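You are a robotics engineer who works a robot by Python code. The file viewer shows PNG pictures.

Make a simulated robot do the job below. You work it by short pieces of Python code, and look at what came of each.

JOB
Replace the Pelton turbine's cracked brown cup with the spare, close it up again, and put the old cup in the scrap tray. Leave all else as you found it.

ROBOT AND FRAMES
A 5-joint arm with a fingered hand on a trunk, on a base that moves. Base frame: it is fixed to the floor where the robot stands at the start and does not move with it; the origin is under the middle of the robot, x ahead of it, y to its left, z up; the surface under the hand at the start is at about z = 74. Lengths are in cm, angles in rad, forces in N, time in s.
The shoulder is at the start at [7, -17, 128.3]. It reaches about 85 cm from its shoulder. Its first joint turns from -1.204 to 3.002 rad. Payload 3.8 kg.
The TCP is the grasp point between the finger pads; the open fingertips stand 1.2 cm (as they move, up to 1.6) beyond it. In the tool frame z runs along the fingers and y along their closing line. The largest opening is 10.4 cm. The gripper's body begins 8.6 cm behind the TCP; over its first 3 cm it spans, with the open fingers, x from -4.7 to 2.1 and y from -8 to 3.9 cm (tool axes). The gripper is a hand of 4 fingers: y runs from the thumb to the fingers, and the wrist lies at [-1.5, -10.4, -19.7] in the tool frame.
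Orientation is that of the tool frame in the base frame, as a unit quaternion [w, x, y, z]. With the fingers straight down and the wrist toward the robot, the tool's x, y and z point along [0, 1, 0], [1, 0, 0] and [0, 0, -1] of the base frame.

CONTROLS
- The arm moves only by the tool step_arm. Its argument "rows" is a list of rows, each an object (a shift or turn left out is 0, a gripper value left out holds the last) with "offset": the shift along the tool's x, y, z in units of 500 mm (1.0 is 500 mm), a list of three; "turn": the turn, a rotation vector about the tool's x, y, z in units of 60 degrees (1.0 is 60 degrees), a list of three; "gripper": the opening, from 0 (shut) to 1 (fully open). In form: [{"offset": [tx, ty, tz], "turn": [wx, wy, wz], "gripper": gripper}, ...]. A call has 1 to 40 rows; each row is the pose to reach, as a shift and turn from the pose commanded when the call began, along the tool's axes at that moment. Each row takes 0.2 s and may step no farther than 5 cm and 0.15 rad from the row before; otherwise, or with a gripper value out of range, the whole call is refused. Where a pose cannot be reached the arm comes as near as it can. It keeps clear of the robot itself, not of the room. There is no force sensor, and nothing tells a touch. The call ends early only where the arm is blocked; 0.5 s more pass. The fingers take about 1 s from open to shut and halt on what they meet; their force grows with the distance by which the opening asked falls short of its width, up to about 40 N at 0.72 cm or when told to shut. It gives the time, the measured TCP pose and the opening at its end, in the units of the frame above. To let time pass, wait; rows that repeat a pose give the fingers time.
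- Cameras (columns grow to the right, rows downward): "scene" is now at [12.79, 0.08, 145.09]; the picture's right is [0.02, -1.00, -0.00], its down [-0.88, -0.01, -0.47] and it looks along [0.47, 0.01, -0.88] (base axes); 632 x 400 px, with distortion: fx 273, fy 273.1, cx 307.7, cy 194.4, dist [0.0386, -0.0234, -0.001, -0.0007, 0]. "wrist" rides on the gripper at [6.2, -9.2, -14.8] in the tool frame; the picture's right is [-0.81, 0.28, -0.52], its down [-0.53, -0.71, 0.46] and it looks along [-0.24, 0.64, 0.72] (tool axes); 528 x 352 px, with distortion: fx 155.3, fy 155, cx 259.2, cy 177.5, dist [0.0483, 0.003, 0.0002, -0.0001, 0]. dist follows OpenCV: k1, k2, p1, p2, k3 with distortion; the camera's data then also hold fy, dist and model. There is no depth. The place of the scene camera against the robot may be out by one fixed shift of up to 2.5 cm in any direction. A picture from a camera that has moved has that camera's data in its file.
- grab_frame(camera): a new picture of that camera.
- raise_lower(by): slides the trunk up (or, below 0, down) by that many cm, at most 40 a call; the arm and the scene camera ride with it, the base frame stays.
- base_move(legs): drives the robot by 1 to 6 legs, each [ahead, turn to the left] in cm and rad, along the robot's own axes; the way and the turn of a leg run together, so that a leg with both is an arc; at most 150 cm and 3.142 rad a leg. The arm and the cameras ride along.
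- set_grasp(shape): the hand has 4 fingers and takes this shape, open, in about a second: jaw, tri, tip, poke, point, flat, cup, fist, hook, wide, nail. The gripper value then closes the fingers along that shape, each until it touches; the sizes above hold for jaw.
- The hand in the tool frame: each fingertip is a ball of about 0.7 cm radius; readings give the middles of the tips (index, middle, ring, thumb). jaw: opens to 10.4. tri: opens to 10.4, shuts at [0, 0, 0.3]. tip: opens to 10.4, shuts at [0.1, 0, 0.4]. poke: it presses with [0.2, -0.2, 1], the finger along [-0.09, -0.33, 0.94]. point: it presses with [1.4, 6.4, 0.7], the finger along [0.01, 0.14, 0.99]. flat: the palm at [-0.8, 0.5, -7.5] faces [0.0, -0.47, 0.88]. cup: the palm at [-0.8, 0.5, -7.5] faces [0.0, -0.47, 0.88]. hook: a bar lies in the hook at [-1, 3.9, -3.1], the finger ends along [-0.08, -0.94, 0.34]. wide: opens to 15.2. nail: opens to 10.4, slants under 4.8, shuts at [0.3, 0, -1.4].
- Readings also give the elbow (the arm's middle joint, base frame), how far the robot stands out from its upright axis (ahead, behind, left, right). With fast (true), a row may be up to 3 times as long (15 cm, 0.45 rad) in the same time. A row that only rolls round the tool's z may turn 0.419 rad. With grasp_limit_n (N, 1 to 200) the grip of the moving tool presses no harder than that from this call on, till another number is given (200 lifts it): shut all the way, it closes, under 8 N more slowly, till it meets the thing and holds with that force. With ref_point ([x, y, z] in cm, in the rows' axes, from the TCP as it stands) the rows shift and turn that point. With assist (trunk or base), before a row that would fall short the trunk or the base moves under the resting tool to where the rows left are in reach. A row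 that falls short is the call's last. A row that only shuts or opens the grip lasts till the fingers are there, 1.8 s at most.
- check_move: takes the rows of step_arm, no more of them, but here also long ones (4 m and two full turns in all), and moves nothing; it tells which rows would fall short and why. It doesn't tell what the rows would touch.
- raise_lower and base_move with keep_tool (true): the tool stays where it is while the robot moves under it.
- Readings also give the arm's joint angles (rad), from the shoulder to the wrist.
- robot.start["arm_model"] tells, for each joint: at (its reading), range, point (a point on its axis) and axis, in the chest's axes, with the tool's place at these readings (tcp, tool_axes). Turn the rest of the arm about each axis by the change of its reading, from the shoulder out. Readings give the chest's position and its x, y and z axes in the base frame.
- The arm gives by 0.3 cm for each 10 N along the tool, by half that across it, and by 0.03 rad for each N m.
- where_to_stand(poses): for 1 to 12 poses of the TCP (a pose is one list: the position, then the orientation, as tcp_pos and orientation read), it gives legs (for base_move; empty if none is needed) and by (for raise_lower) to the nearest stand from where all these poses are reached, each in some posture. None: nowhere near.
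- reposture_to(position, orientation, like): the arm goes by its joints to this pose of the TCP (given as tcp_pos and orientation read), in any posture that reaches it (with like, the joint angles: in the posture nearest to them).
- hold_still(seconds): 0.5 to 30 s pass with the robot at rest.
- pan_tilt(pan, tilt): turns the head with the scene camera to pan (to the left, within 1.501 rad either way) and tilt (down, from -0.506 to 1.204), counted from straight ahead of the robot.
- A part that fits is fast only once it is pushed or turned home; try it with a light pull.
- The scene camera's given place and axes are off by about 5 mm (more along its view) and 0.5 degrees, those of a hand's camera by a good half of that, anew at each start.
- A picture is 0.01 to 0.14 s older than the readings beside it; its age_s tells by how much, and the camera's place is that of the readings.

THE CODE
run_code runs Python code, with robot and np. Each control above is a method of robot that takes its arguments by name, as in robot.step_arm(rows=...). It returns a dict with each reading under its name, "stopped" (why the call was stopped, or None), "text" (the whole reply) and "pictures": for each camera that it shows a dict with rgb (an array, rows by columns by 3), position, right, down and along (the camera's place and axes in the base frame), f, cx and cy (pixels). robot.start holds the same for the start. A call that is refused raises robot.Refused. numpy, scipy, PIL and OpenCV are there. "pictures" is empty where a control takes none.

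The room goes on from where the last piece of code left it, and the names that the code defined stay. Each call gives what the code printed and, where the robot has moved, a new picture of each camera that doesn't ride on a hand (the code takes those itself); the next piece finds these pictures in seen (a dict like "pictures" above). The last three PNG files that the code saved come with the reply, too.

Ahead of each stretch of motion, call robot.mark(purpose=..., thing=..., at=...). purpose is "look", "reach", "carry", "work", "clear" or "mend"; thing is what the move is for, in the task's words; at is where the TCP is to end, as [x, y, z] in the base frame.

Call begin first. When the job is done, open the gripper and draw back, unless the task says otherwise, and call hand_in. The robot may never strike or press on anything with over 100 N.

Request:
begin()

```text
The code runs in /workdir/runs/start0.
clock: 0.0
tcp_pos: [44.89, -42.45, 90.28]
orientation: [0.001, 0.707, 0.707, 0.0]
gripper_width: 10.37
shape: jaw
fingertips: [[0.57, 5.78, 0.28], [-1.12, 5.9, 0.37], [-2.78, 5.94, 0.03], [-0.05, -5.88, 0.16]]
joint angles: [-0.925, 1.958, 0.0, 1.845, 0.0, -0.274, 1.958]
elbow: [19.17, -48.49, 133.62]
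trunk travel left (down, up): [-73.5, 20.5]
robot x, y, heading: [0.07, -0.09, -0.005]
stands out: [52.5, 27.2, 30.9, 55.5]
chest position: [-0.05, -0.06, 128.3]
chest axes: [[1.0, 0.0, 0.0], [0.0, 1.0, 0.0003], [0.0, -0.0003, 1.0]]
head pan, tilt: [0.016, 1.08]
at 0 s; pictures: scene
```

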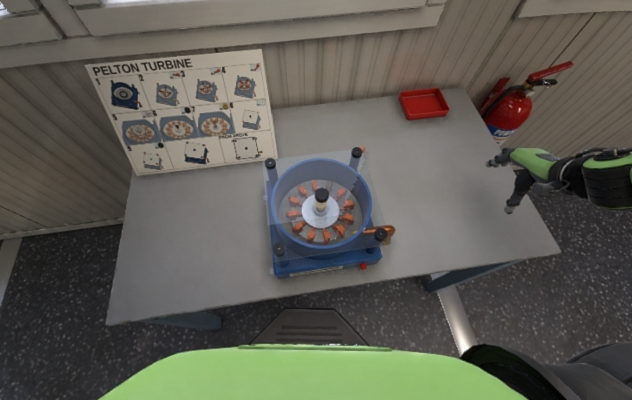

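```python
import numpy as np, cv2, json
from PIL import Image
print(robot.start.keys())
for k,v in robot.start.items():
    if k not in('pictures',): print(k, v)
p=robot.start['pictures']['scene']
print({k:v for k,v in p.items() if k!='rgb'})
im=Image.fromarray(p['rgb'])
im.crop((80,40,290,185)).resize((1470,1015),Image.LANCZOS).save('sheet.png')
im.crop((240,130,420,290)).resize((1260,1120),Image.LANCZOS).save('turb.png')
w=robot.grab_frame(camera='wrist')
print(w.keys())
print({k:v for k,v in w['pictures']['wrist'].items() if k!='rgb'})
Image.fromarray(w['pictures']['wrist']['rgb']).resize((1056,704),Image.LANCZOS).save('w.png')
```

```text
dict_keys(['stopped', 'text', 'clock', 'tcp_pos', 'orientation', 'gripper_width', 'shape', 'fingertips', 'joint angles', 'elbow', 'trunk travel left (down, up)', 'robot x, y, heading', 'stands out', 'chest position', 'chest axes', 'head pan, tilt', 'pictures', 'arm_model'])
stopped None
text clock: 0.0
tcp_pos: [44.89, -42.45, 90.28]
orientation: [0.001, 0.707, 0.707, 0.0]
gripper_width: 10.37
shape: jaw
fingertips: [[0.57, 5.78, 0.28], [-1.12, 5.9, 0.37], [-2.78, 5.94, 0.03], [-0.05, -5.88, 0.16]]
joint angles: [-0.925, 1.958, 0.0, 1.845, 0.0, -0.274, 1.958]
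elbow: [19.17, -48.49, 133.62]
trunk travel left (down, up): [-73.5, 20.5]
robot x, y, heading: [0.07, -0.09, -0.005]
stands out: [52.5, 27.2, 30.9, 55.5]
chest position: [-0.05, -0.06, 128.3]
chest axes: [[1.0, 0.0, 0.0], [0.0, 1.0, 0.0003], [0.0, -0.0003, 1.0]]
head pan, tilt: [0.016, 1.08]
clock 0.0
tcp_pos [44.89, -42.45, 90.28]
orientation [0.001, 0.707, 0.707, 0.0]
gripper_width 10.37
shape jaw
fingertips [[0.57, 5.78, 0.28], [-1.12, 5.9, 0.37], [-2.78, 5.94, 0.03], [-0.05, -5.88, 0.16]]
joint angles [-0.925, 1.958, 0.0, 1.845, 0.0, -0.274, 1.958]
elbow [19.17, -48.49, 133.62]
trunk travel left (down, up) [-73.5, 20.5]
robot x, y, heading [0.07, -0.09, -0.005]
stands out [52.5, 27.2, 30.9, 55.5]
chest position [-0.05, -0.06, 128.3]
chest axes [[1.0, 0.0, 0.0], [0.0, 1.0, 0.0003], [0.0, -0.0003, 1.0]]
head pan, tilt [0.016, 1.08]
arm_model {'at': [-0.92485, 1.95791, 0.0, 1.84534, 0.0, -0.27437, 1.95791], 'range': [[-1.15192, 2.96706], [-0.40143, 2.56563], [0.0, 0.0], [0.03491, 2.51327], [0.0, 0.0], [-2.00713, 2.00713], [-3.00197, 3.00197]], 'point': [[7.0, -10.01, 0.01], [7.0, -16.92, 0.01], [10.07, -26.35, 2.33], [19.01, -48.36, 5.37], [24.87, -48.73, -2.16], [34.47, -43.89, -18.16], [37.78, -43.89, -22.55]], 'axis': [[0.0, -1.0, 0.0003], [-0.602, 0.0002, 0.7985], [0.0, 0.0, 0.0], [0.7394, 0.3776, 0.5573], [0.0, 0.0, 0.0], [0.7394, 0.3776, 0.5573], [0.6019, 0.0, -0.7986]], 'slides': [False, False, False, False, False, False, False], 'tcp': [44.91, -42.39, -37.88], 'tool_axes': [[-0.0001, 1.0, -0.0001], [1.0, 0.0001, 0.0001], [0.0001, -0.0001, -1.0]]}
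{'position': array([1.2790e+01, 8.0000e-02, 1.4509e+02]), 'right': array([ 1.570e-02, -9.999e-01, -3.000e-04]), 'down': array([-0.8823, -0.0137, -0.4705]), 'along': array([ 0.4704,  0.0076, -0.8824]), 'f': 273.0, 'cx': 307.7, 'cy': 194.4, 'fy': 273.1, 'dist': array([ 0.0386, -0.0234, -0.001 , -0.0007,  0.    ]), 'model': 'radial', 'age_s': 0.034}
dict_keys(['stopped', 'text', 'taken', 'pictures'])
{'position': array([ 35.63, -36.1 , 105.27]), 'right': array([ 0.2765, -0.811 ,  0.5156]), 'down': array([-0.7132, -0.5327, -0.4555]), 'along': array([ 0.6441, -0.2418, -0.7258]), 'f': 155.3, 'cx': 259.2, 'cy': 177.5, 'fy': 155.0, 'dist': array([ 0.0483,  0.003 ,  0.0002, -0.0001,  0.    ]), 'model': 'radial', 'age_s': 0.021}
at 0 s; pictures: sheet.png, turb.png, w.png
```

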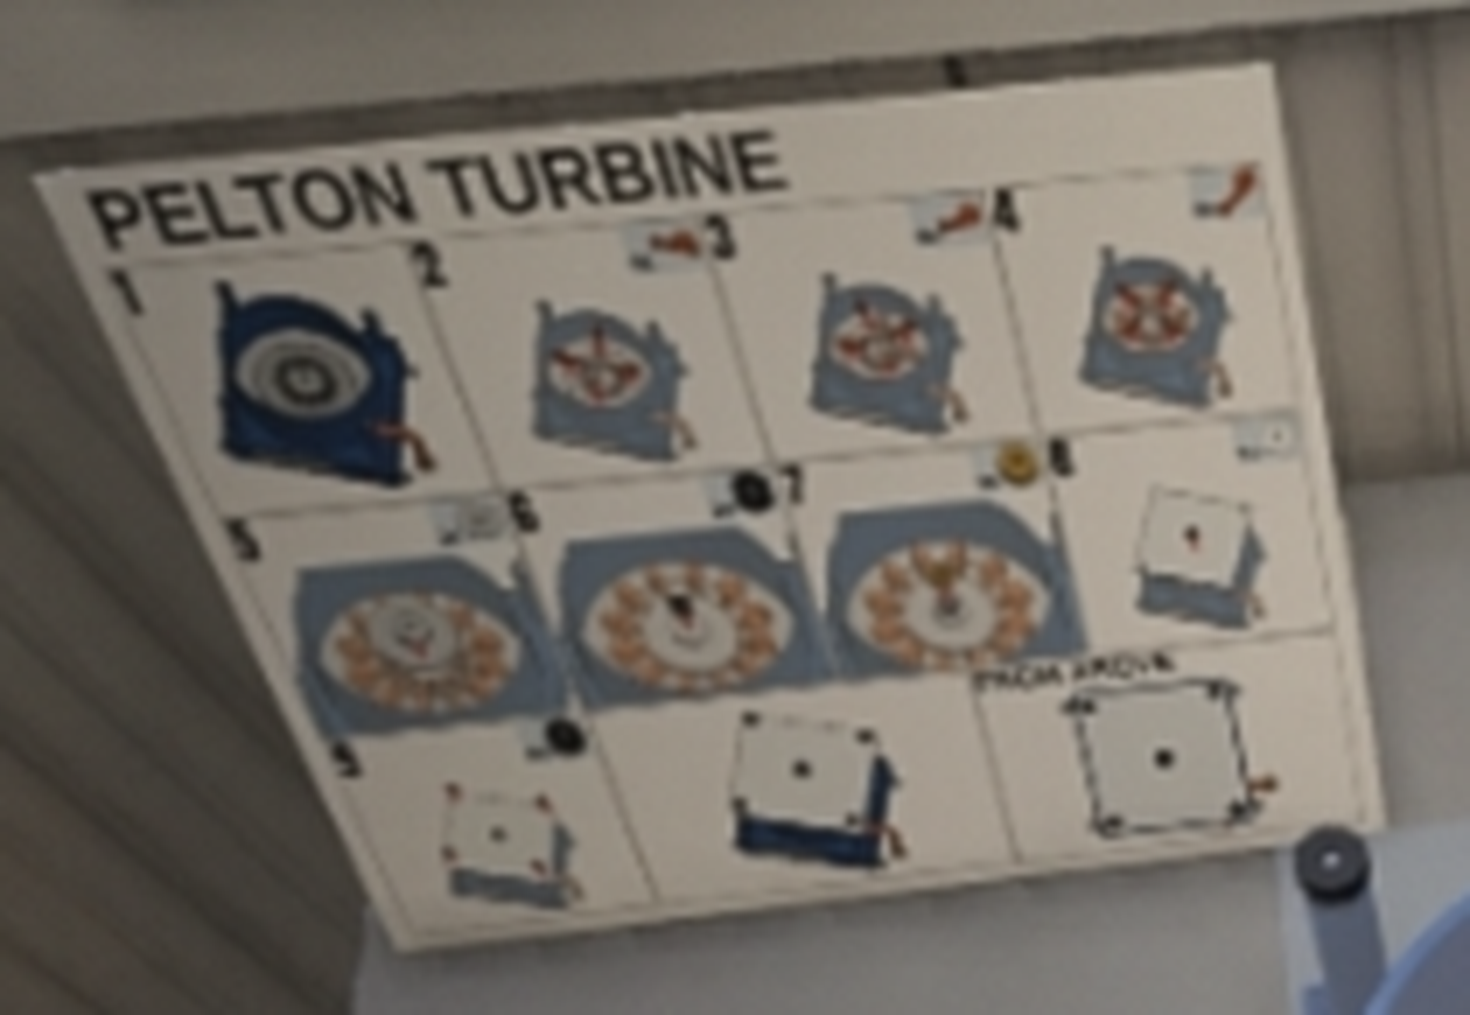

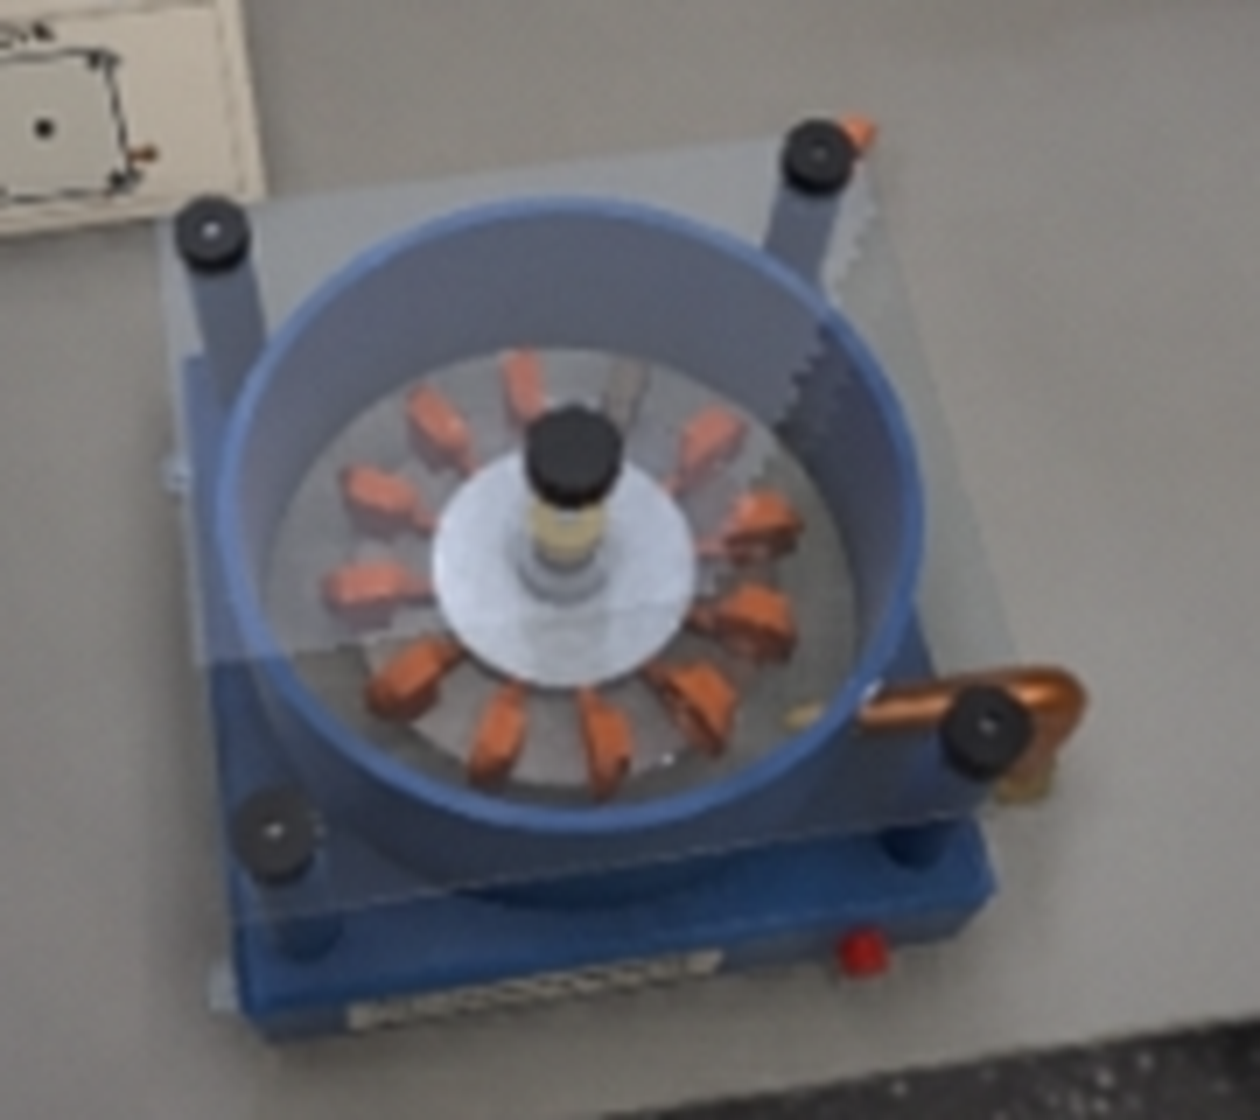

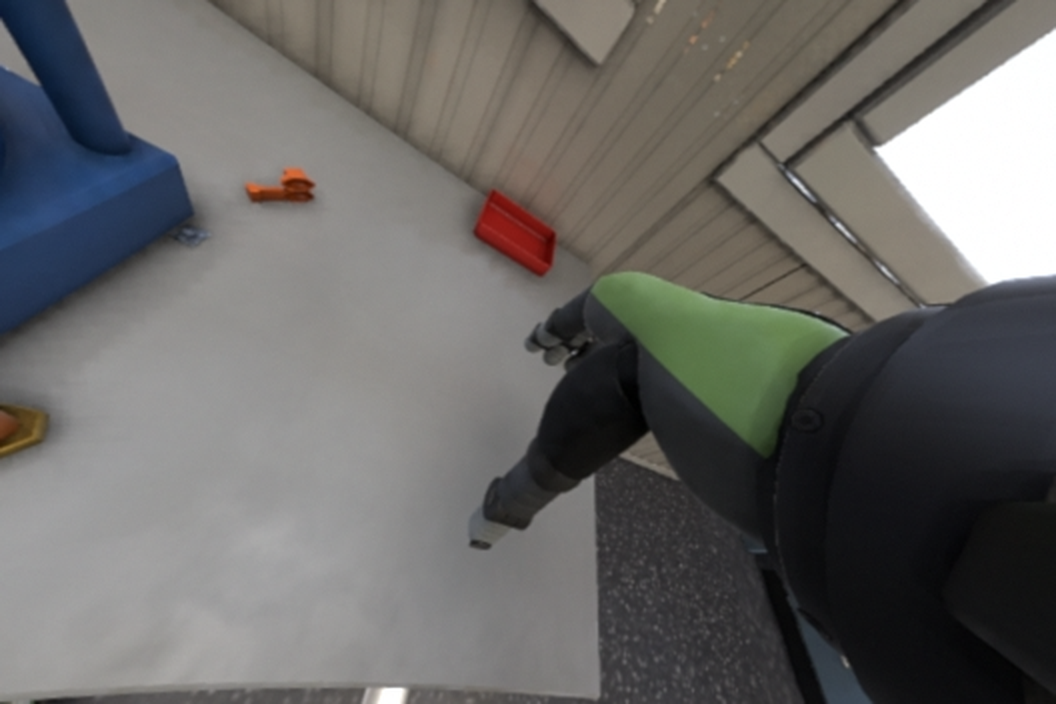

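```python
import time
from scipy.spatial.transform import Rotation as Rot
from scipy.optimize import least_squares
np.set_printoptions(precision=3,suppress=True,linewidth=160)
def Kof(p): return np.array([[p['f'],0,p['cx']],[0,p.get('fy',p['f']),p['cy']],[0,0,1.]])
def Rof(p): return np.array([p['right'],p['down'],p['along']],float)
def ray(p,u,v):
    n=cv2.undistortPointsIter(np.array([[[u,v]]],float),Kof(p),np.array(p['dist'],float),None,None,(cv2.TERM_CRITERIA_COUNT|cv2.TERM_CRITERIA_EPS,100,1e-9))[0,0]
    d=Rof(p).T@np.array([n[0],n[1],1.]); return d/np.linalg.norm(d)
def onz(p,u,v,z):
    d=ray(p,u,v); o=np.array(p['position'],float); return o+d*(z-o[2])/d[2]
def proj(p,X):
    X=np.atleast_2d(np.array(X,float)); c=(X-np.array(p['position']))@Rof(p).T
    x=c[:,0]/c[:,2]; y=c[:,1]/c[:,2]; k1,k2,p1,p2,k3=p['dist']; r2=x*x+y*y
    g=1+k1*r2+k2*r2**2+k3*r2**3
    xd=x*g+2*p1*x*y+p2*(r2+2*x*x); yd=y*g+p1*(r2+2*y*y)+2*p2*x*y
    return np.stack([p['f']*xd+p['cx'],p.get('fy',p['f'])*yd+p['cy']],1)
def tri(obs):
    A=np.zeros((3,3));b=np.zeros(3)
    for p,u,v in obs:
        d=ray(p,u,v);M=np.eye(3)-np.outer(d,d);A+=M;b+=M@np.array(p['position'])
    X=np.linalg.solve(A,b)
    return X,[ (proj(p,X)[0]-[u,v]).round(1).tolist() for p,u,v in obs]
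def crop(p,box,s,name,grid=None,pts=None,gamma=1.0):
    x0,y0,x1,y1=box
    a=np.array(Image.fromarray(p['rgb']).crop(box).resize(((x1-x0)*s,(y1-y0)*s),Image.BICUBIC))
    if gamma!=1: a=(255*(a/255.)**gamma).astype(np.uint8)
    a=np.ascontiguousarray(a)
    if grid:
        for x in range((x0//grid+1)*grid,x1,grid):
            X=int((x-x0+.5)*s); cv2.line(a,(X,0),(X,10),(255,255,0),1); cv2.putText(a,str(x),(X-12,22),0,0.4,(255,255,0),1)
        for y in range((y0//grid+1)*grid,y1,grid):
            Y=int((y-y0+.5)*s); cv2.line(a,(0,Y),(10,Y),(255,255,0),1); cv2.putText(a,str(y),(12,Y+4),0,0.4,(255,255,0),1)
    if pts is not None:
        for u,v in pts:
            if np.isfinite(u) and abs(u)<5000 and abs(v)<5000: cv2.circle(a,(int((u-x0+.5)*s),int((v-y0+.5)*s)),2,(0,255,0),-1)
    Image.fromarray(a).save(name)
S0=robot.start['pictures']['scene']; W0=w['pictures']['wrist']
for n,(u,v) in dict(tabNL=(106,324),tabNR=(561,253),tabFR=(463,88),tray=(424,104),baseNL=(278,278),baseNR=(382,262),spare=(362,149),sheetL=(137,175),sheetR=(277,157)).items():
    print(n,onz(S0,u,v,74))
print('spare W',onz(W0,148,96,74),onz(W0,126,97,74),'tray',onz(W0,257,118,74))
for z in (84,86,88,90):
    P=np.array([onz(S0,240+u/7-.5,130+v/7-.5,z) for u,v in [(212,231),(819,154),(988,727),(275,831)]])
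    print(z,P[:,:2].tolist(),np.linalg.norm(P-np.roll(P,1,0),axis=1))
crop(S0,(260,235,410,290),9,'a.png',10,gamma=0.7)
crop(W0,(0,0,200,140),7,'b.png',10,gamma=0.8)
```

```text
tabNL [15.768 47.023 74.   ]
tabNR [ 34.3   -65.809  74.   ]
tabFR [ 95.671 -55.537  74.   ]
tray [ 87.574 -39.958  74.   ]
baseNL [26.608  7.824 74.   ]
baseNR [ 31.086 -18.925  74.   ]
spare [ 67.557 -16.582  74.   ]
sheetL [56.503 52.46  74.   ]
sheetR [63.996 10.657 74.   ]
spare W [ 65.583 -14.476  74.   ] [ 61.793 -12.804  74.   ] tray [ 86.618 -37.627  74.   ]
84 [[54.94959866103951, 10.991879219410146], [58.97763365504697, -12.658986109178873], [35.244112220666665, -16.704564456833566], [31.282106646705063, 7.010146526408061]] [24.    23.991 24.076 24.043]
86 [[53.56935316550703, 10.634639762235151], [57.46551600387504, -12.241929762504167], [34.50899641707633, -16.155061609990106], [30.676701289143924, 6.783263353174862]] [23.214 23.206 23.288 23.256]
88 [[52.189107669974554, 10.27740030506016], [55.95339835270309, -11.824873415829462], [33.773880613486, -15.605558763146641], [30.07129593158278, 6.556380179941662]] [22.429 22.421 22.499 22.469]
90 [[50.808862174442076, 9.920160847885167], [54.44128070153115, -11.407817069154756], [33.03876480989567, -15.056055916303178], [29.465890574021643, 6.329497006708465]] [21.643 21.635 21.711 21.682]
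at 0 s; pictures: a.png, b.png
```

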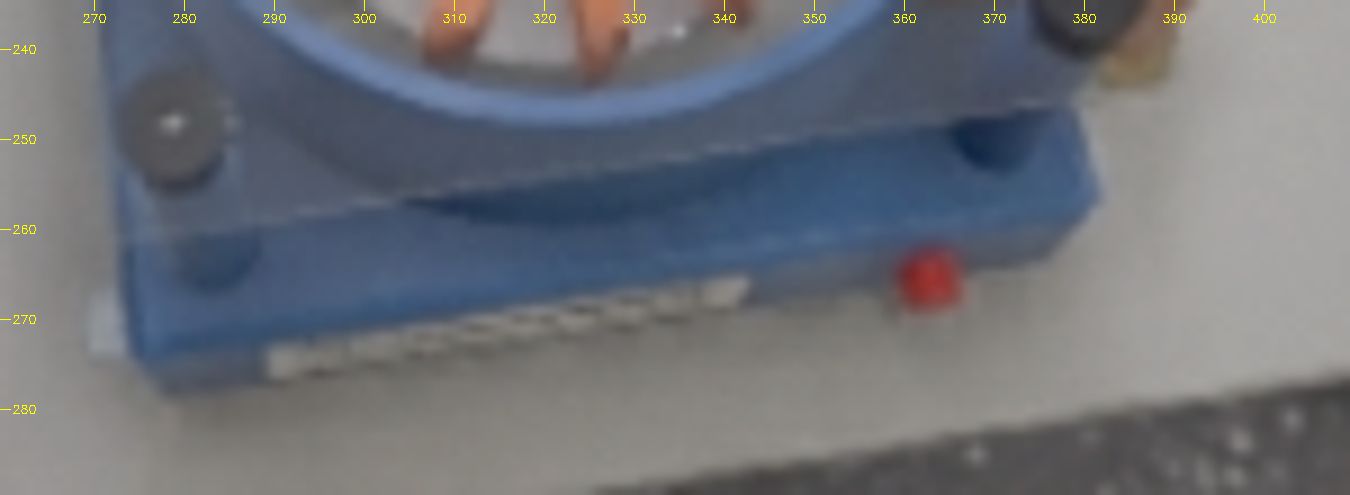

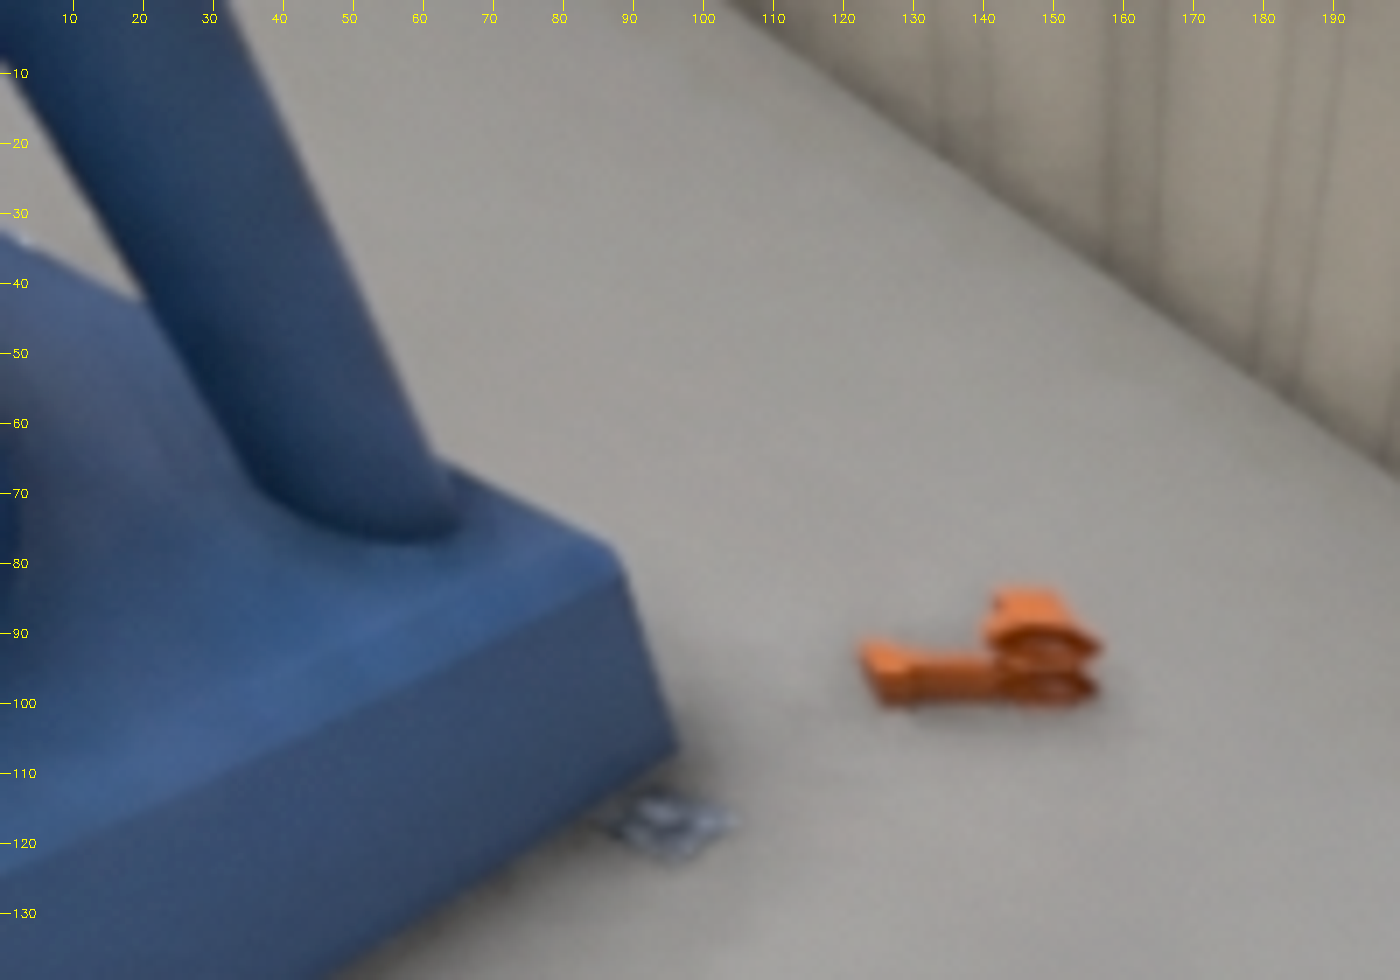

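```python
AM=robot.start['arm_model']
J=[0,1,3,5,6]
q0=np.array(AM['at'])[J]; QR=np.array(AM['range'])[J]; JP=np.array(AM['point'])[J]; JA=np.array(AM['axis'])[J]; JA/=np.linalg.norm(JA,axis=1)[:,None]
T0=np.array(AM['tcp']); R0=Rot.from_matrix(np.array(AM['tool_axes']).T).as_matrix()
def rod(a,t):
    K=np.array([[0,-a[2],a[1]],[a[2],0,-a[0]],[-a[1],a[0],0]]); return np.eye(3)+np.sin(t)*K+(1-np.cos(t))*K@K
def fk(q,full=False):
    R=np.eye(3);t=np.zeros(3);pts=[]
    for i in range(5):
        pts.append(R@JP[i]+t)
        Ri=rod(JA[i],q[i]-q0[i]); t=R@(JP[i]-Ri@JP[i])+t; R=R@Ri
    return (R@T0+t,R@R0,pts) if full else (R@T0+t,R@R0)
def Rdown(yaw,tilt=0,side=0):
    # yaw about base z; tilt about tool x (positive: fingers point forward, away from wrist)
    return Rot.from_euler('z',yaw).as_matrix()@np.array([[0,1,0],[1,0,0],[0,0,-1.]])@Rot.from_euler('x',-tilt).as_matrix()@Rot.from_euler('y',side).as_matrix()
def ik(P,R,base=(0,0,0),qi=None,h0=128.3):
    Rb=Rot.from_euler('z',base[2]).as_matrix()
    def f(x):
        p,r=fk(x[:5]); p=Rb@p+[base[0],base[1],x[5]]; r=Rb@r
        return np.r_[p-P,20*Rot.from_matrix(r@R.T).as_rotvec(),1e-4*(x[5]-h0)]
    x0=np.r_[np.clip(q0 if qi is None else qi,QR[:,0]+1e-3,QR[:,1]-1e-3),np.clip(h0,56,148)]
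    s=least_squares(f,x0,bounds=(np.r_[QR[:,0],54.8],np.r_[QR[:,1],148.8]))
    return s.x,np.linalg.norm(s.fun[:6])
def ikall(P,R,base=(0,0,0),n=12):
    rs=np.random.RandomState(0);out=[]
    for i in range(n):
        x,e=ik(P,R,base,rs.uniform(QR[:,0],QR[:,1]) if i else None,rs.uniform(100,148))
        if e<0.05 and not any(np.abs(x-o).max()<0.1 for o in out): out.append(x)
    return out
for name,P in dict(FR=(56,-12,88),NR=(34,-16,88),C=(43,-3,88),NL=(30,6.5,88),FL=(52,10,88)).items():
    print(name)
    for yaw in range(-60,181,20):
        print('  ',yaw,[o.round(2).tolist() for o in ikall(np.array(P,float),Rdown(np.radians(yaw)),n=5)])
```

```text
FR
   -60 []
   -40 []
   -20 []
   0 []
   20 []
   40 []
   60 []
   80 []
   100 []
   120 []
   140 []
   160 []
   180 []
NR
   -60 []
   -40 []
   -20 []
   0 []
   20 []
   40 []
   60 []
   80 [[-0.38, 2.44, 2.41, 0.33, 1.46, 106.23], [-0.17, 2.48, 2.37, 0.53, 1.61, 99.63]]
   100 []
   120 []
   140 []
   160 []
   180 []
C
   -60 []
   -40 []
   -20 []
   0 []
   20 []
   40 []
   60 []
   80 []
   100 []
   120 []
   140 []
   160 []
   180 []
NL
   -60 []
   -40 []
   -20 []
   0 []
   20 []
   40 []
   60 []
   80 []
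   100 []
   120 []
   140 []
   160 []
   180 []
FL
   -60 []
   -40 []
   -20 []
   0 []
   20 []
   40 []
   60 []
   80 []
   100 []
   120 []
   140 []
   160 []
   180 []
at 0 s; pictures: none, as the robot has not moved
```

```python
print(ik(np.array([44.89,-42.45,90.28]),Rdown(0)))
def quat(R):
    x,y,z,w=Rot.from_matrix(R).as_quat(); return [float(w),float(x),float(y),float(z)]
def Rq(q): return Rot.from_quat([q[1],q[2],q[3],q[0]]).as_matrix()
def rowto(P0,Rr0,P,R,g=None):
    r=dict(offset=(Rr0.T@(np.array(P,float)-P0)/50).tolist(),turn=(Rot.from_matrix(Rr0.T@R).as_rotvec()/(np.pi/3)).tolist())
    if g is not None: r['gripper']=float(g)
    return r
Ps=np.array(robot.start['tcp_pos']);Rs=Rq(robot.start['orientation'])
for P,yaw in [((56,-12,95),0),((56,-12,95),40),((43,-3,95),60),((45,-35,90),0),((45,-42,90),20)]:
    r=robot.check_move(rows=[rowto(Ps,Rs,P,Rdown(np.radians(yaw)))])
    print(P,yaw,r['text'],ik(np.array(P,float),Rdown(np.radians(yaw))))
    print(robot.where_to_stand(poses=[list(P)+quat(Rdown(np.radians(yaw)))])['text'])
```

```text
(array([ -0.925,   1.956,   1.844,  -0.273,   1.956, 128.186]), np.float64(1.5847747773595579e-09))
(56, -12, 95) 0 would fall short: row 1 (row 1: the arm can't take that pose from this posture; short by 31.6 cm and 0.0 rad; no clear posture reaches the last pose from here; with assist the robot looks for a place from which the rows are in reach)
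fingertips at the last pose, as now bent (base frame): [[61.8, -11.4, 94.8], [61.9, -13.1, 94.7], [61.9, -14.8, 95.1], [50.1, -12.0, 94.9]] (array([ -0.363,   2.566,   2.225,  -0.186,   2.712, 106.628]), np.float64(11.339815961588334))
legs: [[7.5, 0.0], [0.0, 0.262]]
by: 20.0
(56, -12, 95) 40 would fall short: row 1 (row 1: the arm can't take that pose from this posture; short by 32.2 cm and 0.681 rad; no clear posture reaches the last pose from here; with assist the robot looks for a place from which the rows are in reach)
fingertips at the last pose, as now bent (base frame): [[60.1, -7.8, 94.8], [61.3, -9.0, 94.7], [62.4, -10.3, 95.1], [51.5, -15.8, 94.9]] (array([ -0.233,   2.566,   2.144,   0.148,   2.224, 102.582]), np.float64(11.652821809978148))
legs: [[0.0, 0.464], [16.77, 0.0], [0.0, -0.464]]
by: -10.0
(43, -3, 95) 60 would fall short: row 1 (row 1: the arm can't take that pose from this posture; short by 37.3 cm and 0.995 rad; no clear posture reaches the last pose from here; with assist the robot looks for a place from which the rows are in reach)
fingertips at the last pose, as now bent (base frame): [[45.4, 2.3, 94.9], [46.9, 1.6, 94.8], [48.4, 0.7, 95.2], [40.1, -8.1, 94.9]] (array([ -0.086,   2.326,   2.513,   0.104,   1.893, 104.911]), np.float64(12.923607043343722))
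legs: [[0.0, 0.785], [10.61, 0.0], [0.0, -0.262]]
by: 10.0
(45, -35, 90) 0 would fall short: row 1 (row 1: the arm can't take that pose from this posture; short by 6.3 cm and 0.0 rad; no clear posture reaches the last pose from here; with assist the robot looks for a place from which the rows are in reach)
fingertips at the last pose, as now bent (base frame): [[50.8, -34.4, 89.8], [50.9, -36.1, 89.7], [50.9, -37.8, 90.1], [39.1, -35.0, 89.9]] (array([ -0.925,   2.135,   2.063,  -0.492,   2.135, 125.679]), np.float64(4.236801332000005e-08))
legs: [[0.0, -1.571], [-15.0, 0.0], [0.0, 1.571]]
by: 0.0
(45, -42, 90) 20 would fall short: row 1 (row 1: the arm can't take that pose from this posture; short by 0.6 cm and 0.279 rad; no clear posture reaches the last pose from here; it does with the tool turned by [0.175, -0.489, 0.0] rad about the base axes; with assist the robot looks for a place from which the rows are in reach)
fingertips at the last pose, as now bent (base frame): [[50.3, -39.4, 89.8], [50.9, -41.0, 89.7], [51.5, -42.6, 90.1], [39.5, -44.0, 89.9]] (array([ -0.876,   1.927,   1.741,   0.051,   1.653, 126.659]), np.float64(2.3908227519998226e-08))
legs: [[15.0, 0.0]]
by: 10.0
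at 0 s; pictures: scene
```

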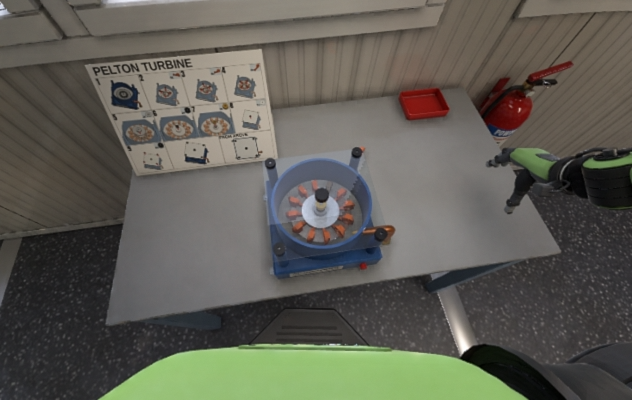

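```python
def cm(P,R):
    r=robot.check_move(rows=[rowto(Ps,Rs,P,R)]); return r['text'].split('\n')[0]
for d in [(0,0,1),(0,0,2),(0,0,4),(0,0,8),(0,0,-3),(0,0,-8),(2,0,0),(5,0,0),(-5,0,0),(0,-5,0),(0,2,0),(0,4,0)]:
    P=Ps+d; x,e=ik(P,Rs); print(d,x.round(2),round(e,3),cm(P,Rs))
for yw in (-20,-10,-5,5,10):
    R=Rdown(np.radians(yw)); x,e=ik(Ps,R); print(yw,x.round(2),round(e,3),cm(Ps,R))
for dq in [(0,0.3,0,0,0.3),(0,-0.5,0,0,-0.5),(0,0,0,0,0.8),(0.3,0,0,0,0),(0.5,-1,0,0,-1)]:
    p,r=fk(q0+dq); p=p+[0,0,128.2]; print(dq,p,cm(p,r))
```

```text
(0, 0, 1) [ -0.92   1.96   1.85  -0.28   1.95 129.17] 0.0 would fall short: row 1 (row 1: the arm can't take that pose from this posture; short by 1.0 cm and 0.0 rad; no clear posture reaches the last pose from here; it does with the tool turned by [0.192, -0.192, 0.0] rad about the base axes; with assist the robot looks for a place from which the rows are in reach)
(0, 0, 2) [ -0.92   1.96   1.85  -0.28   1.95 130.17] 0.0 would fall short: row 1 (row 1: the arm can't take that pose from this posture; short by 2.0 cm and 0.0 rad; no clear posture reaches the last pose from here; with assist the robot looks for a place from which the rows are in reach)
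(0, 0, 4) [ -0.92   1.96   1.85  -0.28   1.95 132.17] 0.0 would fall short: row 1 (row 1: the arm can't take that pose from this posture; short by 4.0 cm and 0.0 rad; no clear posture reaches the last pose from here; it does with the base -20.0 cm ahead and 0.0 to the left and the trunk moved by -15.0; with assist the robot looks for a place from which the rows are in reach)
(0, 0, 8) [ -0.92   1.96   1.85  -0.28   1.95 136.17] 0.0 would fall short: row 1 (row 1: the arm can't take that pose from this posture; short by 8.0 cm and 0.0 rad; no clear posture reaches the last pose from here; it does with the base 10.0 cm ahead and 0.0 to the left and the trunk moved by 15.0; with assist the robot looks for a place from which the rows are in reach)
(0, 0, -3) [ -0.92   1.96   1.85  -0.28   1.95 125.17] 0.0 would fall short: row 1 (row 1: the arm can't take that pose from this posture; short by 2.9 cm and 0.0 rad; no clear posture reaches the last pose from here; with assist the robot looks for a place from which the rows are in reach)
(0, 0, -8) [ -0.92   1.96   1.85  -0.28   1.95 120.17] 0.0 would fall short: row 1 (row 1: the arm can't take that pose from this posture; short by 7.9 cm and 0.0 rad; no clear posture reaches the last pose from here; it does with the base -10.0 cm ahead and 0.0 to the left and the trunk moved by -15.0; with assist the robot looks for a place from which the rows are in reach)
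(2, 0, 0) [ -0.92   2.03   1.81  -0.24   2.03 126.85] 0.0 would fall short: row 1 (row 1: the arm can't take that pose from this posture; short by 1.8 cm and 0.0 rad; no clear posture reaches the last pose from here; it does with the tool turned by [-0.367, -0.367, 0.0] rad about the base axes; with assist the robot looks for a place from which the rows are in reach)
(5, 0, 0) [ -0.92   2.13   1.75  -0.18   2.13 124.82] 0.0 would fall short: row 1 (row 1: the arm can't take that pose from this posture; short by 4.8 cm and 0.0 rad; no clear posture reaches the last pose from here; it does with the tool turned by [-0.262, 0.0, 0.0] rad about the base axes; with assist the robot looks for a place from which the rows are in reach)
(-5, 0, 0) [ -0.92   1.75   1.91  -0.34   1.75 131.52] 0.0 would fall short: row 1 (row 1: the arm can't take that pose from this posture; short by 4.8 cm and 0.0 rad; no clear posture reaches the last pose from here; with assist the robot looks for a place from which the rows are in reach)
(0, -5, 0) [ -0.92   1.89   1.68  -0.11   1.89 128.68] 0.0 would fall short: row 1 (row 1: the arm can't take that pose from this posture; short by 3.0 cm and 0.0 rad; no clear posture reaches the last pose from here; it does with the tool turned by [0.192, 0.192, 0.0] rad about the base axes; with assist the robot looks for a place from which the rows are in reach)
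(0, 2, 0) [ -0.92   1.99   1.91  -0.34   1.99 127.73] 0.0 would fall short: row 1 (row 1: the arm can't take that pose from this posture; short by 1.0 cm and 0.0 rad; no clear posture reaches the last pose from here; it does with the base 20.0 cm ahead and 0.0 to the left and the trunk moved by 15.0; with assist the robot looks for a place from which the rows are in reach)
(0, 4, 0) [ -0.92   2.04   1.97  -0.4    2.03 127.17] 0.0 would fall short: row 1 (row 1: the arm can't take that pose from this posture; short by 3.0 cm and 0.0 rad; no clear posture reaches the last pose from here; it does with the tool turned by [0.192, 0.192, 0.0] rad about the base axes; with assist the robot looks for a place from which the rows are in reach)
-20 [ -1.09   2.14   1.89  -0.57   2.44 130.34] 0.0 would fall short: row 1 (row 1: the arm can't take that pose from this posture; short by 0.2 cm and 0.279 rad; no clear posture reaches the last pose from here; it does with the tool turned by [-0.244, -0.105, 0.0] rad about the base axes; with assist the robot looks for a place from which the rows are in reach)
-10 [ -0.98   2.03   1.88  -0.43   2.17 128.84] 0.0 would fall short: row 1 (row 1: the arm can't take that pose from this posture; short by 0.2 cm and 0.087 rad; no clear posture reaches the last pose from here; with assist the robot looks for a place from which the rows are in reach)
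-5 [ -0.95   1.99   1.87  -0.35   2.06 128.46] 0.0 every row is in reach
5 [ -0.91   1.94   1.82  -0.19   1.87 127.95] 0.0 every row is in reach
10 [ -0.89   1.92   1.79  -0.11   1.79 127.71] 0.0 every row is in reach
(0, 0.3, 0, 0, 0.3) [ 50.88  -37.937  94.82 ] every row is in reach
(0, -0.5, 0, 0, -0.5) [ 33.515 -44.361  81.729] every row is in reach
(0, 0, 0, 0, 0.8) [ 46.625 -40.311  91.613] every row is in reach
(0.3, 0, 0, 0, 0) [ 54.417 -42.386 103.216] would fall short: row 1 (row 1: the arm can't take that pose from this posture; short by 14.2 cm and 0.262 rad; another posture of the arm reaches the last pose; with assist the robot looks for a place from which the rows are in reach)
(0.5, -1, 0, 0, -1) [ 47.008 -39.244  87.86 ] would fall short: row 1 (row 1: the arm can't take that pose from this posture; short by 4.6 cm and 0.489 rad; another posture of the arm reaches the last pose; with assist the robot looks for a place from which the rows are in reach)
at 0 s; pictures: scene
```

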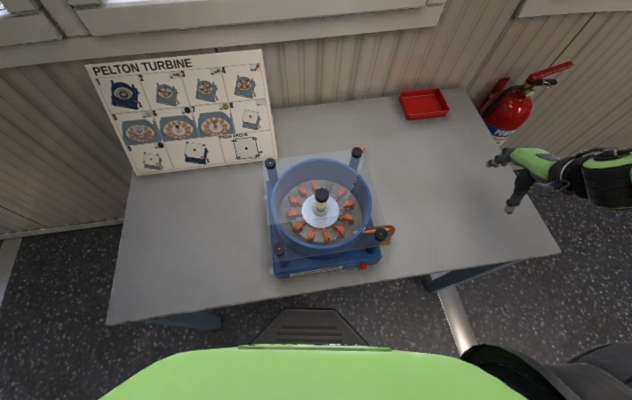

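```python
def fkw(q,B):
    # B=(x,y,heading,h)
    p,r=fk(q); Rb=rod(np.array([0,0,1.]),B[2]); return Rb@p+[B[0],B[1],B[3]],Rb@r
def yawof(R): return np.arctan2(R[1,1],R[0,1])
def ik5(P,B,qi,zdir=(0,0,-1)):
    zd=np.array(zdir,float)
    def f(q):
        p,r=fkw(q,B); return np.r_[p-P,20*(r[:,2]-zd)]
    s=least_squares(f,np.clip(qi,QR[:,0]+1e-3,QR[:,1]-1e-3),bounds=(QR[:,0],QR[:,1]))
    return s.x,np.linalg.norm(s.fun)
qd=np.array([0.2,0.1,1.5,-1.0,0])
for h in (115,128.3,140):
  print('h',h)
  for x in (20,30,40,50,60,70):
    line=''
    for y in (0,-5,-10,-15,-20,-30,-40,-50):
        q,e=ik5(np.array([x,y,88.]),(0,0,0,h),qd)
        line+= ('%4d/%5.2f '%(np.degrees(yawof(fkw(q,(0,0,0,h))[1])),q[1]) if e<0.05 else '    --     ')
    print(x,line)
for x in (25,35,45,55):
  for y in (-5,-10,-15,-20,-30):
    q,e=ik5(np.array([x,y,88.]),(0,0,0,128.2),qd); p,r=fkw(q,(0,0,0,128.2))
    t=cm(p,r); print(x,y,q.round(2),round(e,2),'OTHER' if 'another posture' in t else t[-170:])
```

```text
h 115
20     --         --         --         --         --         --         --         --     
30     --         --         --         --         --         --         --         --     
40     --         --         --         --         --         --         --         --     
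50   39/-0.40   26/-0.28   13/-0.15    1/-0.01  -11/ 0.13  -37/ 0.38     --      -85/ 0.70 
60   30/-0.31   20/-0.21   10/-0.11    0/-0.01   -9/ 0.10  -29/ 0.30  -47/ 0.46  -61/ 0.59 
70   22/-0.24   15/-0.17    8/-0.09    0/-0.01   -7/ 0.07  -21/ 0.23  -34/ 0.37  -41/ 0.48 
h 128.3
20     --         --         --         --         --         --         --         --     
30     --         --         --         --         --      -34/ 0.69     --         --     
40     --       25/-0.34   12/-0.19    0/-0.01  -10/ 0.16  -35/ 0.46  -71/ 0.63     --     
50   33/-0.36   22/-0.25   11/-0.14    0/-0.01   -9/ 0.12  -31/ 0.35  -54/ 0.52  -77/ 0.63 
60   26/-0.28   18/-0.19    9/-0.10    0/-0.01   -8/ 0.09  -25/ 0.27  -42/ 0.42  -56/ 0.53 
70   20/-0.22   14/-0.15    7/-0.08    0/-0.01   -6/ 0.07  -20/ 0.21  -32/ 0.34     --     
h 140
20     --         --        0/-0.29    0/-0.02    0/ 0.24    7/ 0.82 -117/ 0.57  -69/ 1.07 
30     --       13/-0.38    6/-0.20    0/-0.02   -5/ 0.17  -18/ 0.53  -37/ 0.79     --     
40   27/-0.39   17/-0.28    8/-0.15    0/-0.01   -7/ 0.13  -24/ 0.38  -46/ 0.57  -79/ 0.64 
50   25/-0.30   17/-0.21    8/-0.11    0/-0.01   -7/ 0.10  -24/ 0.29  -42/ 0.45  -60/ 0.56 
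60   22/-0.24   15/-0.17    8/-0.09    0/-0.01   -6/ 0.07  -21/ 0.23  -35/ 0.36  -47/ 0.46 
70     --         --        6/-0.07    0/-0.01   -5/ 0.06     --         --         --     
25 -5 [-0.52 -0.4   2.51 -1.54 -0.66] 3.92  this posture; short by 34.5 cm and 0.349 rad; no clear posture reaches the last pose from here; with assist the robot looks for a place from which the rows are in reach)
25 -10 [-0.77 -0.4   2.51 -1.07 -0.46] 3.06  this posture; short by 33.5 cm and 0.087 rad; no clear posture reaches the last pose from here; with assist the robot looks for a place from which the rows are in reach)
25 -15 [-0.73 -0.03  2.51 -1.09 -0.02] 3.54  and 0.0 to the left; it does with the tool turned by [0.0, 0.524, 0.0] rad about the base axes; with assist the robot looks for a place from which the rows are in reach)
25 -20 [-0.8   0.38  2.51 -1.01  0.44] 3.22 sture; short by 22.2 cm and 0.052 rad; the last pose is in reach with the trunk moved by 5.0 cm; with assist the robot looks for a place from which the rows are in reach)
25 -30 [-0.91  1.13  2.51 -1.14  1.38] 1.36 sture; short by 22.6 cm and 0.297 rad; the last pose is in reach with the trunk moved by 5.0 cm; with assist the robot looks for a place from which the rows are in reach)
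35 -5 [-0.29 -0.4   2.39 -1.55 -0.67] 0.16  this posture; short by 36.3 cm and 0.419 rad; no clear posture reaches the last pose from here; with assist the robot looks for a place from which the rows are in reach)
35 -10 [-0.31 -0.22  2.44 -1.5  -0.36] 0.0 sture reaches the last pose from here; it does with the base -10.0 cm ahead and 0.0 to the left; with assist the robot looks for a place from which the rows are in reach)
35 -15 [-0.32 -0.02  2.46 -1.49 -0.03] 0.0  and 0.0 to the left; it does with the tool turned by [0.0, 0.262, 0.0] rad about the base axes; with assist the robot looks for a place from which the rows are in reach)
35 -20 [-0.33  0.19  2.46 -1.49  0.31] 0.0 OTHER
35 -30 [-0.34  0.55  2.39 -1.59  0.96] 0.0 OTHER
45 -5 [ 0.01 -0.29  2.11 -1.55 -0.5 ] 0.0  this posture; short by 36.4 cm and 0.401 rad; no clear posture reaches the last pose from here; with assist the robot looks for a place from which the rows are in reach)
45 -10 [-0.   -0.16  2.16 -1.53 -0.26] 0.0 OTHER
45 -15 [-0.01 -0.01  2.18 -1.52 -0.02] 0.0 OTHER
45 -20 [-0.02  0.13  2.18 -1.53  0.23] 0.0 OTHER
45 -30 [-0.01  0.4   2.11 -1.58  0.7 ] 0.0 OTHER
55 -5 [ 0.29 -0.22  1.77 -1.44 -0.36] 0.0  this posture; short by 38.4 cm and 0.349 rad; no clear posture reaches the last pose from here; with assist the robot looks for a place from which the rows are in reach)
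55 -10 [ 0.27 -0.12  1.81 -1.45 -0.19] 0.0 OTHER
55 -15 [ 0.26 -0.01  1.83 -1.45 -0.01] 0.0 OTHER
55 -20 [ 0.25  0.1   1.84 -1.45  0.16] 0.0 OTHER
55 -30 [ 0.27  0.31  1.77 -1.47  0.5 ] 0.0 OTHER
at 0 s; pictures: scene
```

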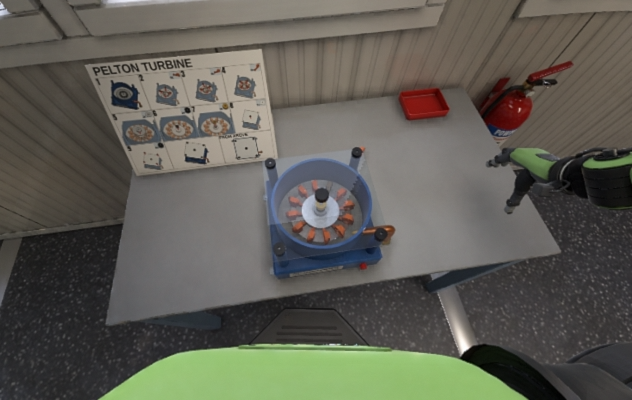

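```python
import matplotlib
matplotlib.use('Agg')
import matplotlib.pyplot as plt
# closed-form: for tool-down poses, solutions parametrised by (q1,q2) -> sample
def curve(x,y,z=88):
    out=[]
    rs=np.random.RandomState(1)
    seeds=[np.r_[qd,135],np.r_[q0,126],np.array([-0.5,1.0,2.0,-1.5,1.5,130]),np.array([-0.4,2.2,2,0.5,1.2,110])]
    for yaw in range(-120,121,10):
        sols=[]
        for s in seeds+[o[1] for o in out[-3:]]:
            xx,e=ik(np.array([x,y,z],float),Rdown(np.radians(yaw)),qi=s[:5],h0=s[5])
            if e<0.02 and not any(np.abs(xx-o).max()<0.05 for o in sols): sols.append(xx)
        out+= [(yaw,s) for s in sols]
    return out
t=time.time()
fig,ax=plt.subplots(3,4,figsize=(16,11))
for i,x in enumerate((30,40,50)):
    for j,y in enumerate((-22,-30,-40,-50)):
        c=curve(x,y)
        a=ax[i,j]; sc=a.scatter([k[0] for k in c],[k[1][5] for k in c],c=[k[1][1] for k in c],vmin=0,vmax=2.5,cmap='jet'); a.set_title(str((x,y))); a.set_xlim(-120,120); a.set_ylim(100,150); a.grid()
plt.tight_layout(); plt.savefig('a.png',dpi=80); print(time.time()-t)
```

```text
Traceback (most recent call last):
  File "code7", line 2, in <module>
    import matplotlib
ModuleNotFoundError: No module named 'matplotlib'
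at 0 s; pictures: none, as the robot has not moved
```

```python
def curve(x,y,z=88):
    out=[]
    seeds=[np.r_[qd,135],np.r_[q0,126],np.array([-0.5,1.0,2.0,-1.5,1.5,130]),np.array([-0.4,2.2,2,0.5,1.2,110])]
    for yaw in range(-120,121,15):
        sols=[]
        for s in seeds+[o[1] for o in out[-2:]]:
            xx,e=ik(np.array([x,y,z],float),Rdown(np.radians(yaw)),qi=s[:5],h0=s[5])
            if e<0.02 and not any(np.abs(xx-o).max()<0.05 for o in sols): sols.append(xx)
        out+= [(yaw,s) for s in sols]
    return out
t=time.time()
for x in (30,40,50):
    for y in (-22,-30,-40,-50):
        c=curve(x,y)
        print((x,y),' '.join('%d:%.0f(%.1f)'%(k[0],k[1][5],k[1][1]) for k in c))
print(time.time()-t)
```

```text
(30, -22) 45:124(1.8) 60:125(1.9) 75:125(2.1) 90:124(2.2) 105:124(2.3) 120:123(2.5)
(30, -30) -30:130(0.7) 0:128(1.4) 15:130(1.5) 30:131(1.6) 45:131(1.7) 60:131(1.8) 75:130(1.9) 90:130(2.1)
(30, -40) -90:132(0.7) -75:133(0.7) -60:135(0.8) -45:138(0.8) -30:146(0.6) -30:132(1.3) -15:135(1.2) 0:136(1.3) 15:136(1.4) 30:135(1.5) 45:134(1.6) 60:133(1.7)
(30, -50) -120:147(0.6) -105:145(0.6) -90:144(0.7) -75:145(0.7) -60:147(0.7) -45:135(1.6) -30:137(1.3) -15:138(1.3) 0:138(1.3) 15:136(1.4) 30:135(1.5) 45:133(1.6) 60:132(1.7)
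(40, -22) -15:129(0.2) 15:117(2.4) 30:117(2.3) 45:116(2.2) 60:115(2.3) 75:113(2.3) 90:107(2.4)
(40, -30) -30:134(0.4) -15:125(2.4) 0:123(2.1) 15:124(2.0) 30:124(2.0) 45:124(2.0) 60:123(2.1) 75:122(2.2) 90:120(2.3) 105:120(2.4) 120:121(2.5)
(40, -40) -75:127(0.6) -60:133(0.6) -45:141(0.6) -15:128(1.9) 0:128(1.8) 15:129(1.8) 30:128(1.8) 45:127(1.9) 60:126(2.0) 75:124(2.1) 90:123(2.2) 105:124(2.3)
(40, -50) -120:133(0.6) -105:134(0.6) -90:137(0.6) -75:141(0.6) -60:147(0.6) -30:131(1.9) -15:130(1.8) 0:130(1.7) 15:129(1.7) 30:128(1.8) 45:125(1.8) 60:123(1.9) 75:121(2.0) 90:120(2.1)
(50, -22) -15:124(0.2)
(50, -30) -30:130(0.3) 0:120(2.5) 15:116(2.4) 30:114(2.3) 45:110(2.3) 60:103(2.4)
(50, -40) -60:122(0.5) -45:137(0.5) -15:126(2.3) 0:122(2.2) 15:120(2.1) 30:118(2.1) 45:115(2.1) 60:110(2.2) 75:102(2.3)
(50, -50) -75:130(0.6) -60:141(0.6) -15:125(2.1) 0:122(2.0) 15:119(2.0) 30:116(2.0) 45:111(2.1) 60:100(2.2)
69.15853762626648
at 0 s; pictures: none, as the robot has not moved
```

```python
CAMP=np.array([6.2,-9.2,-14.8])
_R=Rq(robot.start['orientation']); CAMP=_R.T@(W0['position']-np.array(robot.start['tcp_pos'])); CAMR=Rof(W0)@_R
print(CAMP,CAMR)
def wcam(P,R):
    c=dict(W0); c['position']=P+R@CAMP; M=CAMR@R.T; c['right'],c['down'],c['along']=M; return c
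PTS=dict(FL=(53,10.5,87),FR=(56.7,-12,87),NR=(34,-16,87),NL=(30.4,6.7,87),C=(43.5,-2.7,87),spare=(64,-14,75),sheet=(62,32,88))
for q in ([-0.35,2.0,1.9,-0.3,1.2],[-0.4,2.0,1.8,0.0,1.3],[-0.5,2.05,1.9,0.3,1.3],[-0.45,2.0,1.9,0.4,1.6],[-0.45,2.0,2.0,0.3,1.2]):
    P,R=fkw(np.array(q),(0,0,0,98.3)); c=wcam(P,R)
    print(q,P,'z',R[:,2],'cam',c['position'],c['along'],{k:proj(c,v)[0].round().tolist() for k,v in PTS.items()})
```

```text
[  6.329  -9.239 -15.012] [[-0.812  0.277 -0.514]
 [-0.532 -0.714  0.455]
 [-0.241  0.643  0.727]]
[-0.35, 2.0, 1.9, -0.3, 1.2] [ 59.199 -42.914  87.438] z [ 0.609 -0.411 -0.679] cam [ 41.455 -37.786  90.537] [ 0.987 -0.087 -0.133] {'FL': [-1613.0, -7702.0], 'FR': [162.0, -207.0], 'NR': [468.0, 667.0], 'NL': [503.0, 947.0], 'C': [111320190.0, 380066814.0], 'spare': [129.0, 3.0], 'sheet': [-303.0, -2745.0]}
[-0.4, 2.0, 1.8, 0.0, 1.3] [ 58.122 -41.151  84.2  ] z [ 0.541 -0.219 -0.812] cam [ 40.591 -39.025  90.439] [ 0.959  0.07  -0.276] {'FL': [19.0, -550.0], 'FR': [193.0, -56.0], 'NR': [4194.0, 6789.0], 'NL': [10578.0, 21412.0], 'C': [-1734.0, -4667.0], 'spare': [173.0, 68.0], 'sheet': [96.0, -413.0]}
[-0.5, 2.05, 1.9, 0.3, 1.3] [ 50.881 -31.298  77.968] z [ 0.328  0.034 -0.944] cam [ 36.123 -35.813  88.58 ] [ 0.766  0.417 -0.489] {'FL': [247.0, -5.0], 'FR': [292.0, 81.0], 'NR': [37.0, -328.0], 'NL': [-12.0, -483.0], 'C': [217.0, -48.0], 'spare': [265.0, 145.0], 'sheet': [254.0, -7.0]}
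[-0.45, 2.0, 1.9, 0.4, 1.6] [ 49.259 -29.029  79.796] z [ 0.189  0.245 -0.951] cam [ 35.706 -34.637  91.443] [ 0.739  0.45  -0.502] {'FL': [198.0, 37.0], 'FR': [262.0, 100.0], 'NR': [6.0, -35.0], 'NL': [-64.0, -159.0], 'C': [163.0, 25.0], 'spare': [258.0, 160.0], 'sheet': [204.0, 27.0]}
[-0.45, 2.0, 2.0, 0.3, 1.2] [ 49.019 -27.688  78.804] z [ 0.378  0.102 -0.92 ] cam [ 34.279 -34.224  88.332] [ 0.74   0.519 -0.428] {'FL': [264.0, 47.0], 'FR': [302.0, 119.0], 'NR': [171.0, -85.0], 'NL': [143.0, -169.0], 'C': [246.0, 23.0], 'spare': [272.0, 172.0], 'sheet': [267.0, 43.0]}
at 0 s; pictures: none, as the robot has not moved
```

```python
LOG=[]
ST={}
def upd(r):
    if 'tcp_pos' in r:
        ST['P']=np.array(r['tcp_pos'],float); ST['R']=Rq(r['orientation']); ST['q']=np.array(r['joint angles'],float)[J]
        ST['g']=r['gripper_width']; ST['tips']=np.array(r['fingertips']); ST['chest']=np.array(r['chest position'],float); ST['cax']=np.array(r['chest axes'],float)
        xy=r['robot x, y, heading']; ST['B']=np.array([xy[0],xy[1],xy[2],ST['chest'][2]]); ST['t']=r['clock']; ST['r']=r
        LOG.append({k:v for k,v in r.items() if k not in('pictures','text','arm_model')})
    return r
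upd(robot.start)
def show(r=None):
    if r is not None and r.get('stopped'): print('STOPPED:',r['stopped'])
    print('t %.1f P'%ST['t'],ST['P'],'yaw %.1f'%np.degrees(yawof(ST['R'])),'z',ST['R'][:,2],'q',ST['q'],'B',ST['B'],'g',ST['g'])
def qrows(qs,gs=None,qfrom=None):
    p0,r0=fk(ST['q'] if qfrom is None else qfrom); rows=[]
    for i,q in enumerate(qs):
        p,r=fk(q); rows.append(rowto(p0,r0,p,r,None if gs is None else gs[i]))
    return rows
def jline(qa,qb,dp=3.5,da=0.11):
    # joint line with eased ends, rows within the step limits
    n=2
    while True:
        s=np.linspace(0,1,n+1); s=0.5*s+0.5*(3*s**2-2*s**3)
        Q=[qa+(qb-qa)*k for k in s]; F=[fk(q) for q in Q]
        if all(np.linalg.norm(F[i+1][0]-F[i][0])<=dp and Rot.from_matrix(F[i].__getitem__(1).T@F[i+1][1]).magnitude()<=da for i in range(n)): return Q[1:]
        n+=1
def grab(c):
    return robot.grab_frame(camera=c)['pictures'][c]
def avg(c,n=6):
    ps=[grab(c) for i in range(n)]; p=dict(ps[-1]); p['rgb']=np.mean([k['rgb'].astype(float) for k in ps],0).round().astype(np.uint8); return p
qsur=np.array([-0.25,1.95,1.8,0.4,1.55])
P,R=fkw(qsur,(0,0,0,98.3)); c=wcam(P,R)
print(P,'z',R[:,2],'cam',c['position'],c['along'],{k:proj(c,v)[0].round().tolist() for k,v in PTS.items()})
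print([k+[0,0,98.3] for k in fk(qsur,True)[2]])
Q=jline(ST['q'],qsur); rows=qrows(Q); print(len(rows),robot.check_move(rows=rows)['text'])
```

```text
[ 54.388 -33.362  89.02 ] z [ 0.452  0.204 -0.868] cam [ 37.839 -37.613  96.689] [ 0.879  0.379 -0.29 ] {'FL': [137.0, 41.0], 'FR': [196.0, 118.0], 'NR': [-422.0, -179.0], 'NL': [-517.0, -467.0], 'C': [72.0, 17.0], 'spare': [195.0, 174.0], 'sheet': [154.0, 32.0]}
[array([  7.  , -10.01,  98.31]), array([  7.001, -16.92 ,  98.31 ]), array([ 12.974, -48.459, 109.76 ]), array([ 40.056, -45.157, 101.493]), array([ 44.066, -42.152,  99.232])]
12 every row is in reach
fingertips at the last pose, as now bent (base frame): [[57.7, -29.2, 121.3], [58.9, -30.4, 121.6], [59.8, -31.7, 122.2], [50.9, -37.1, 116.0]]
at 0 s; pictures: scene
```

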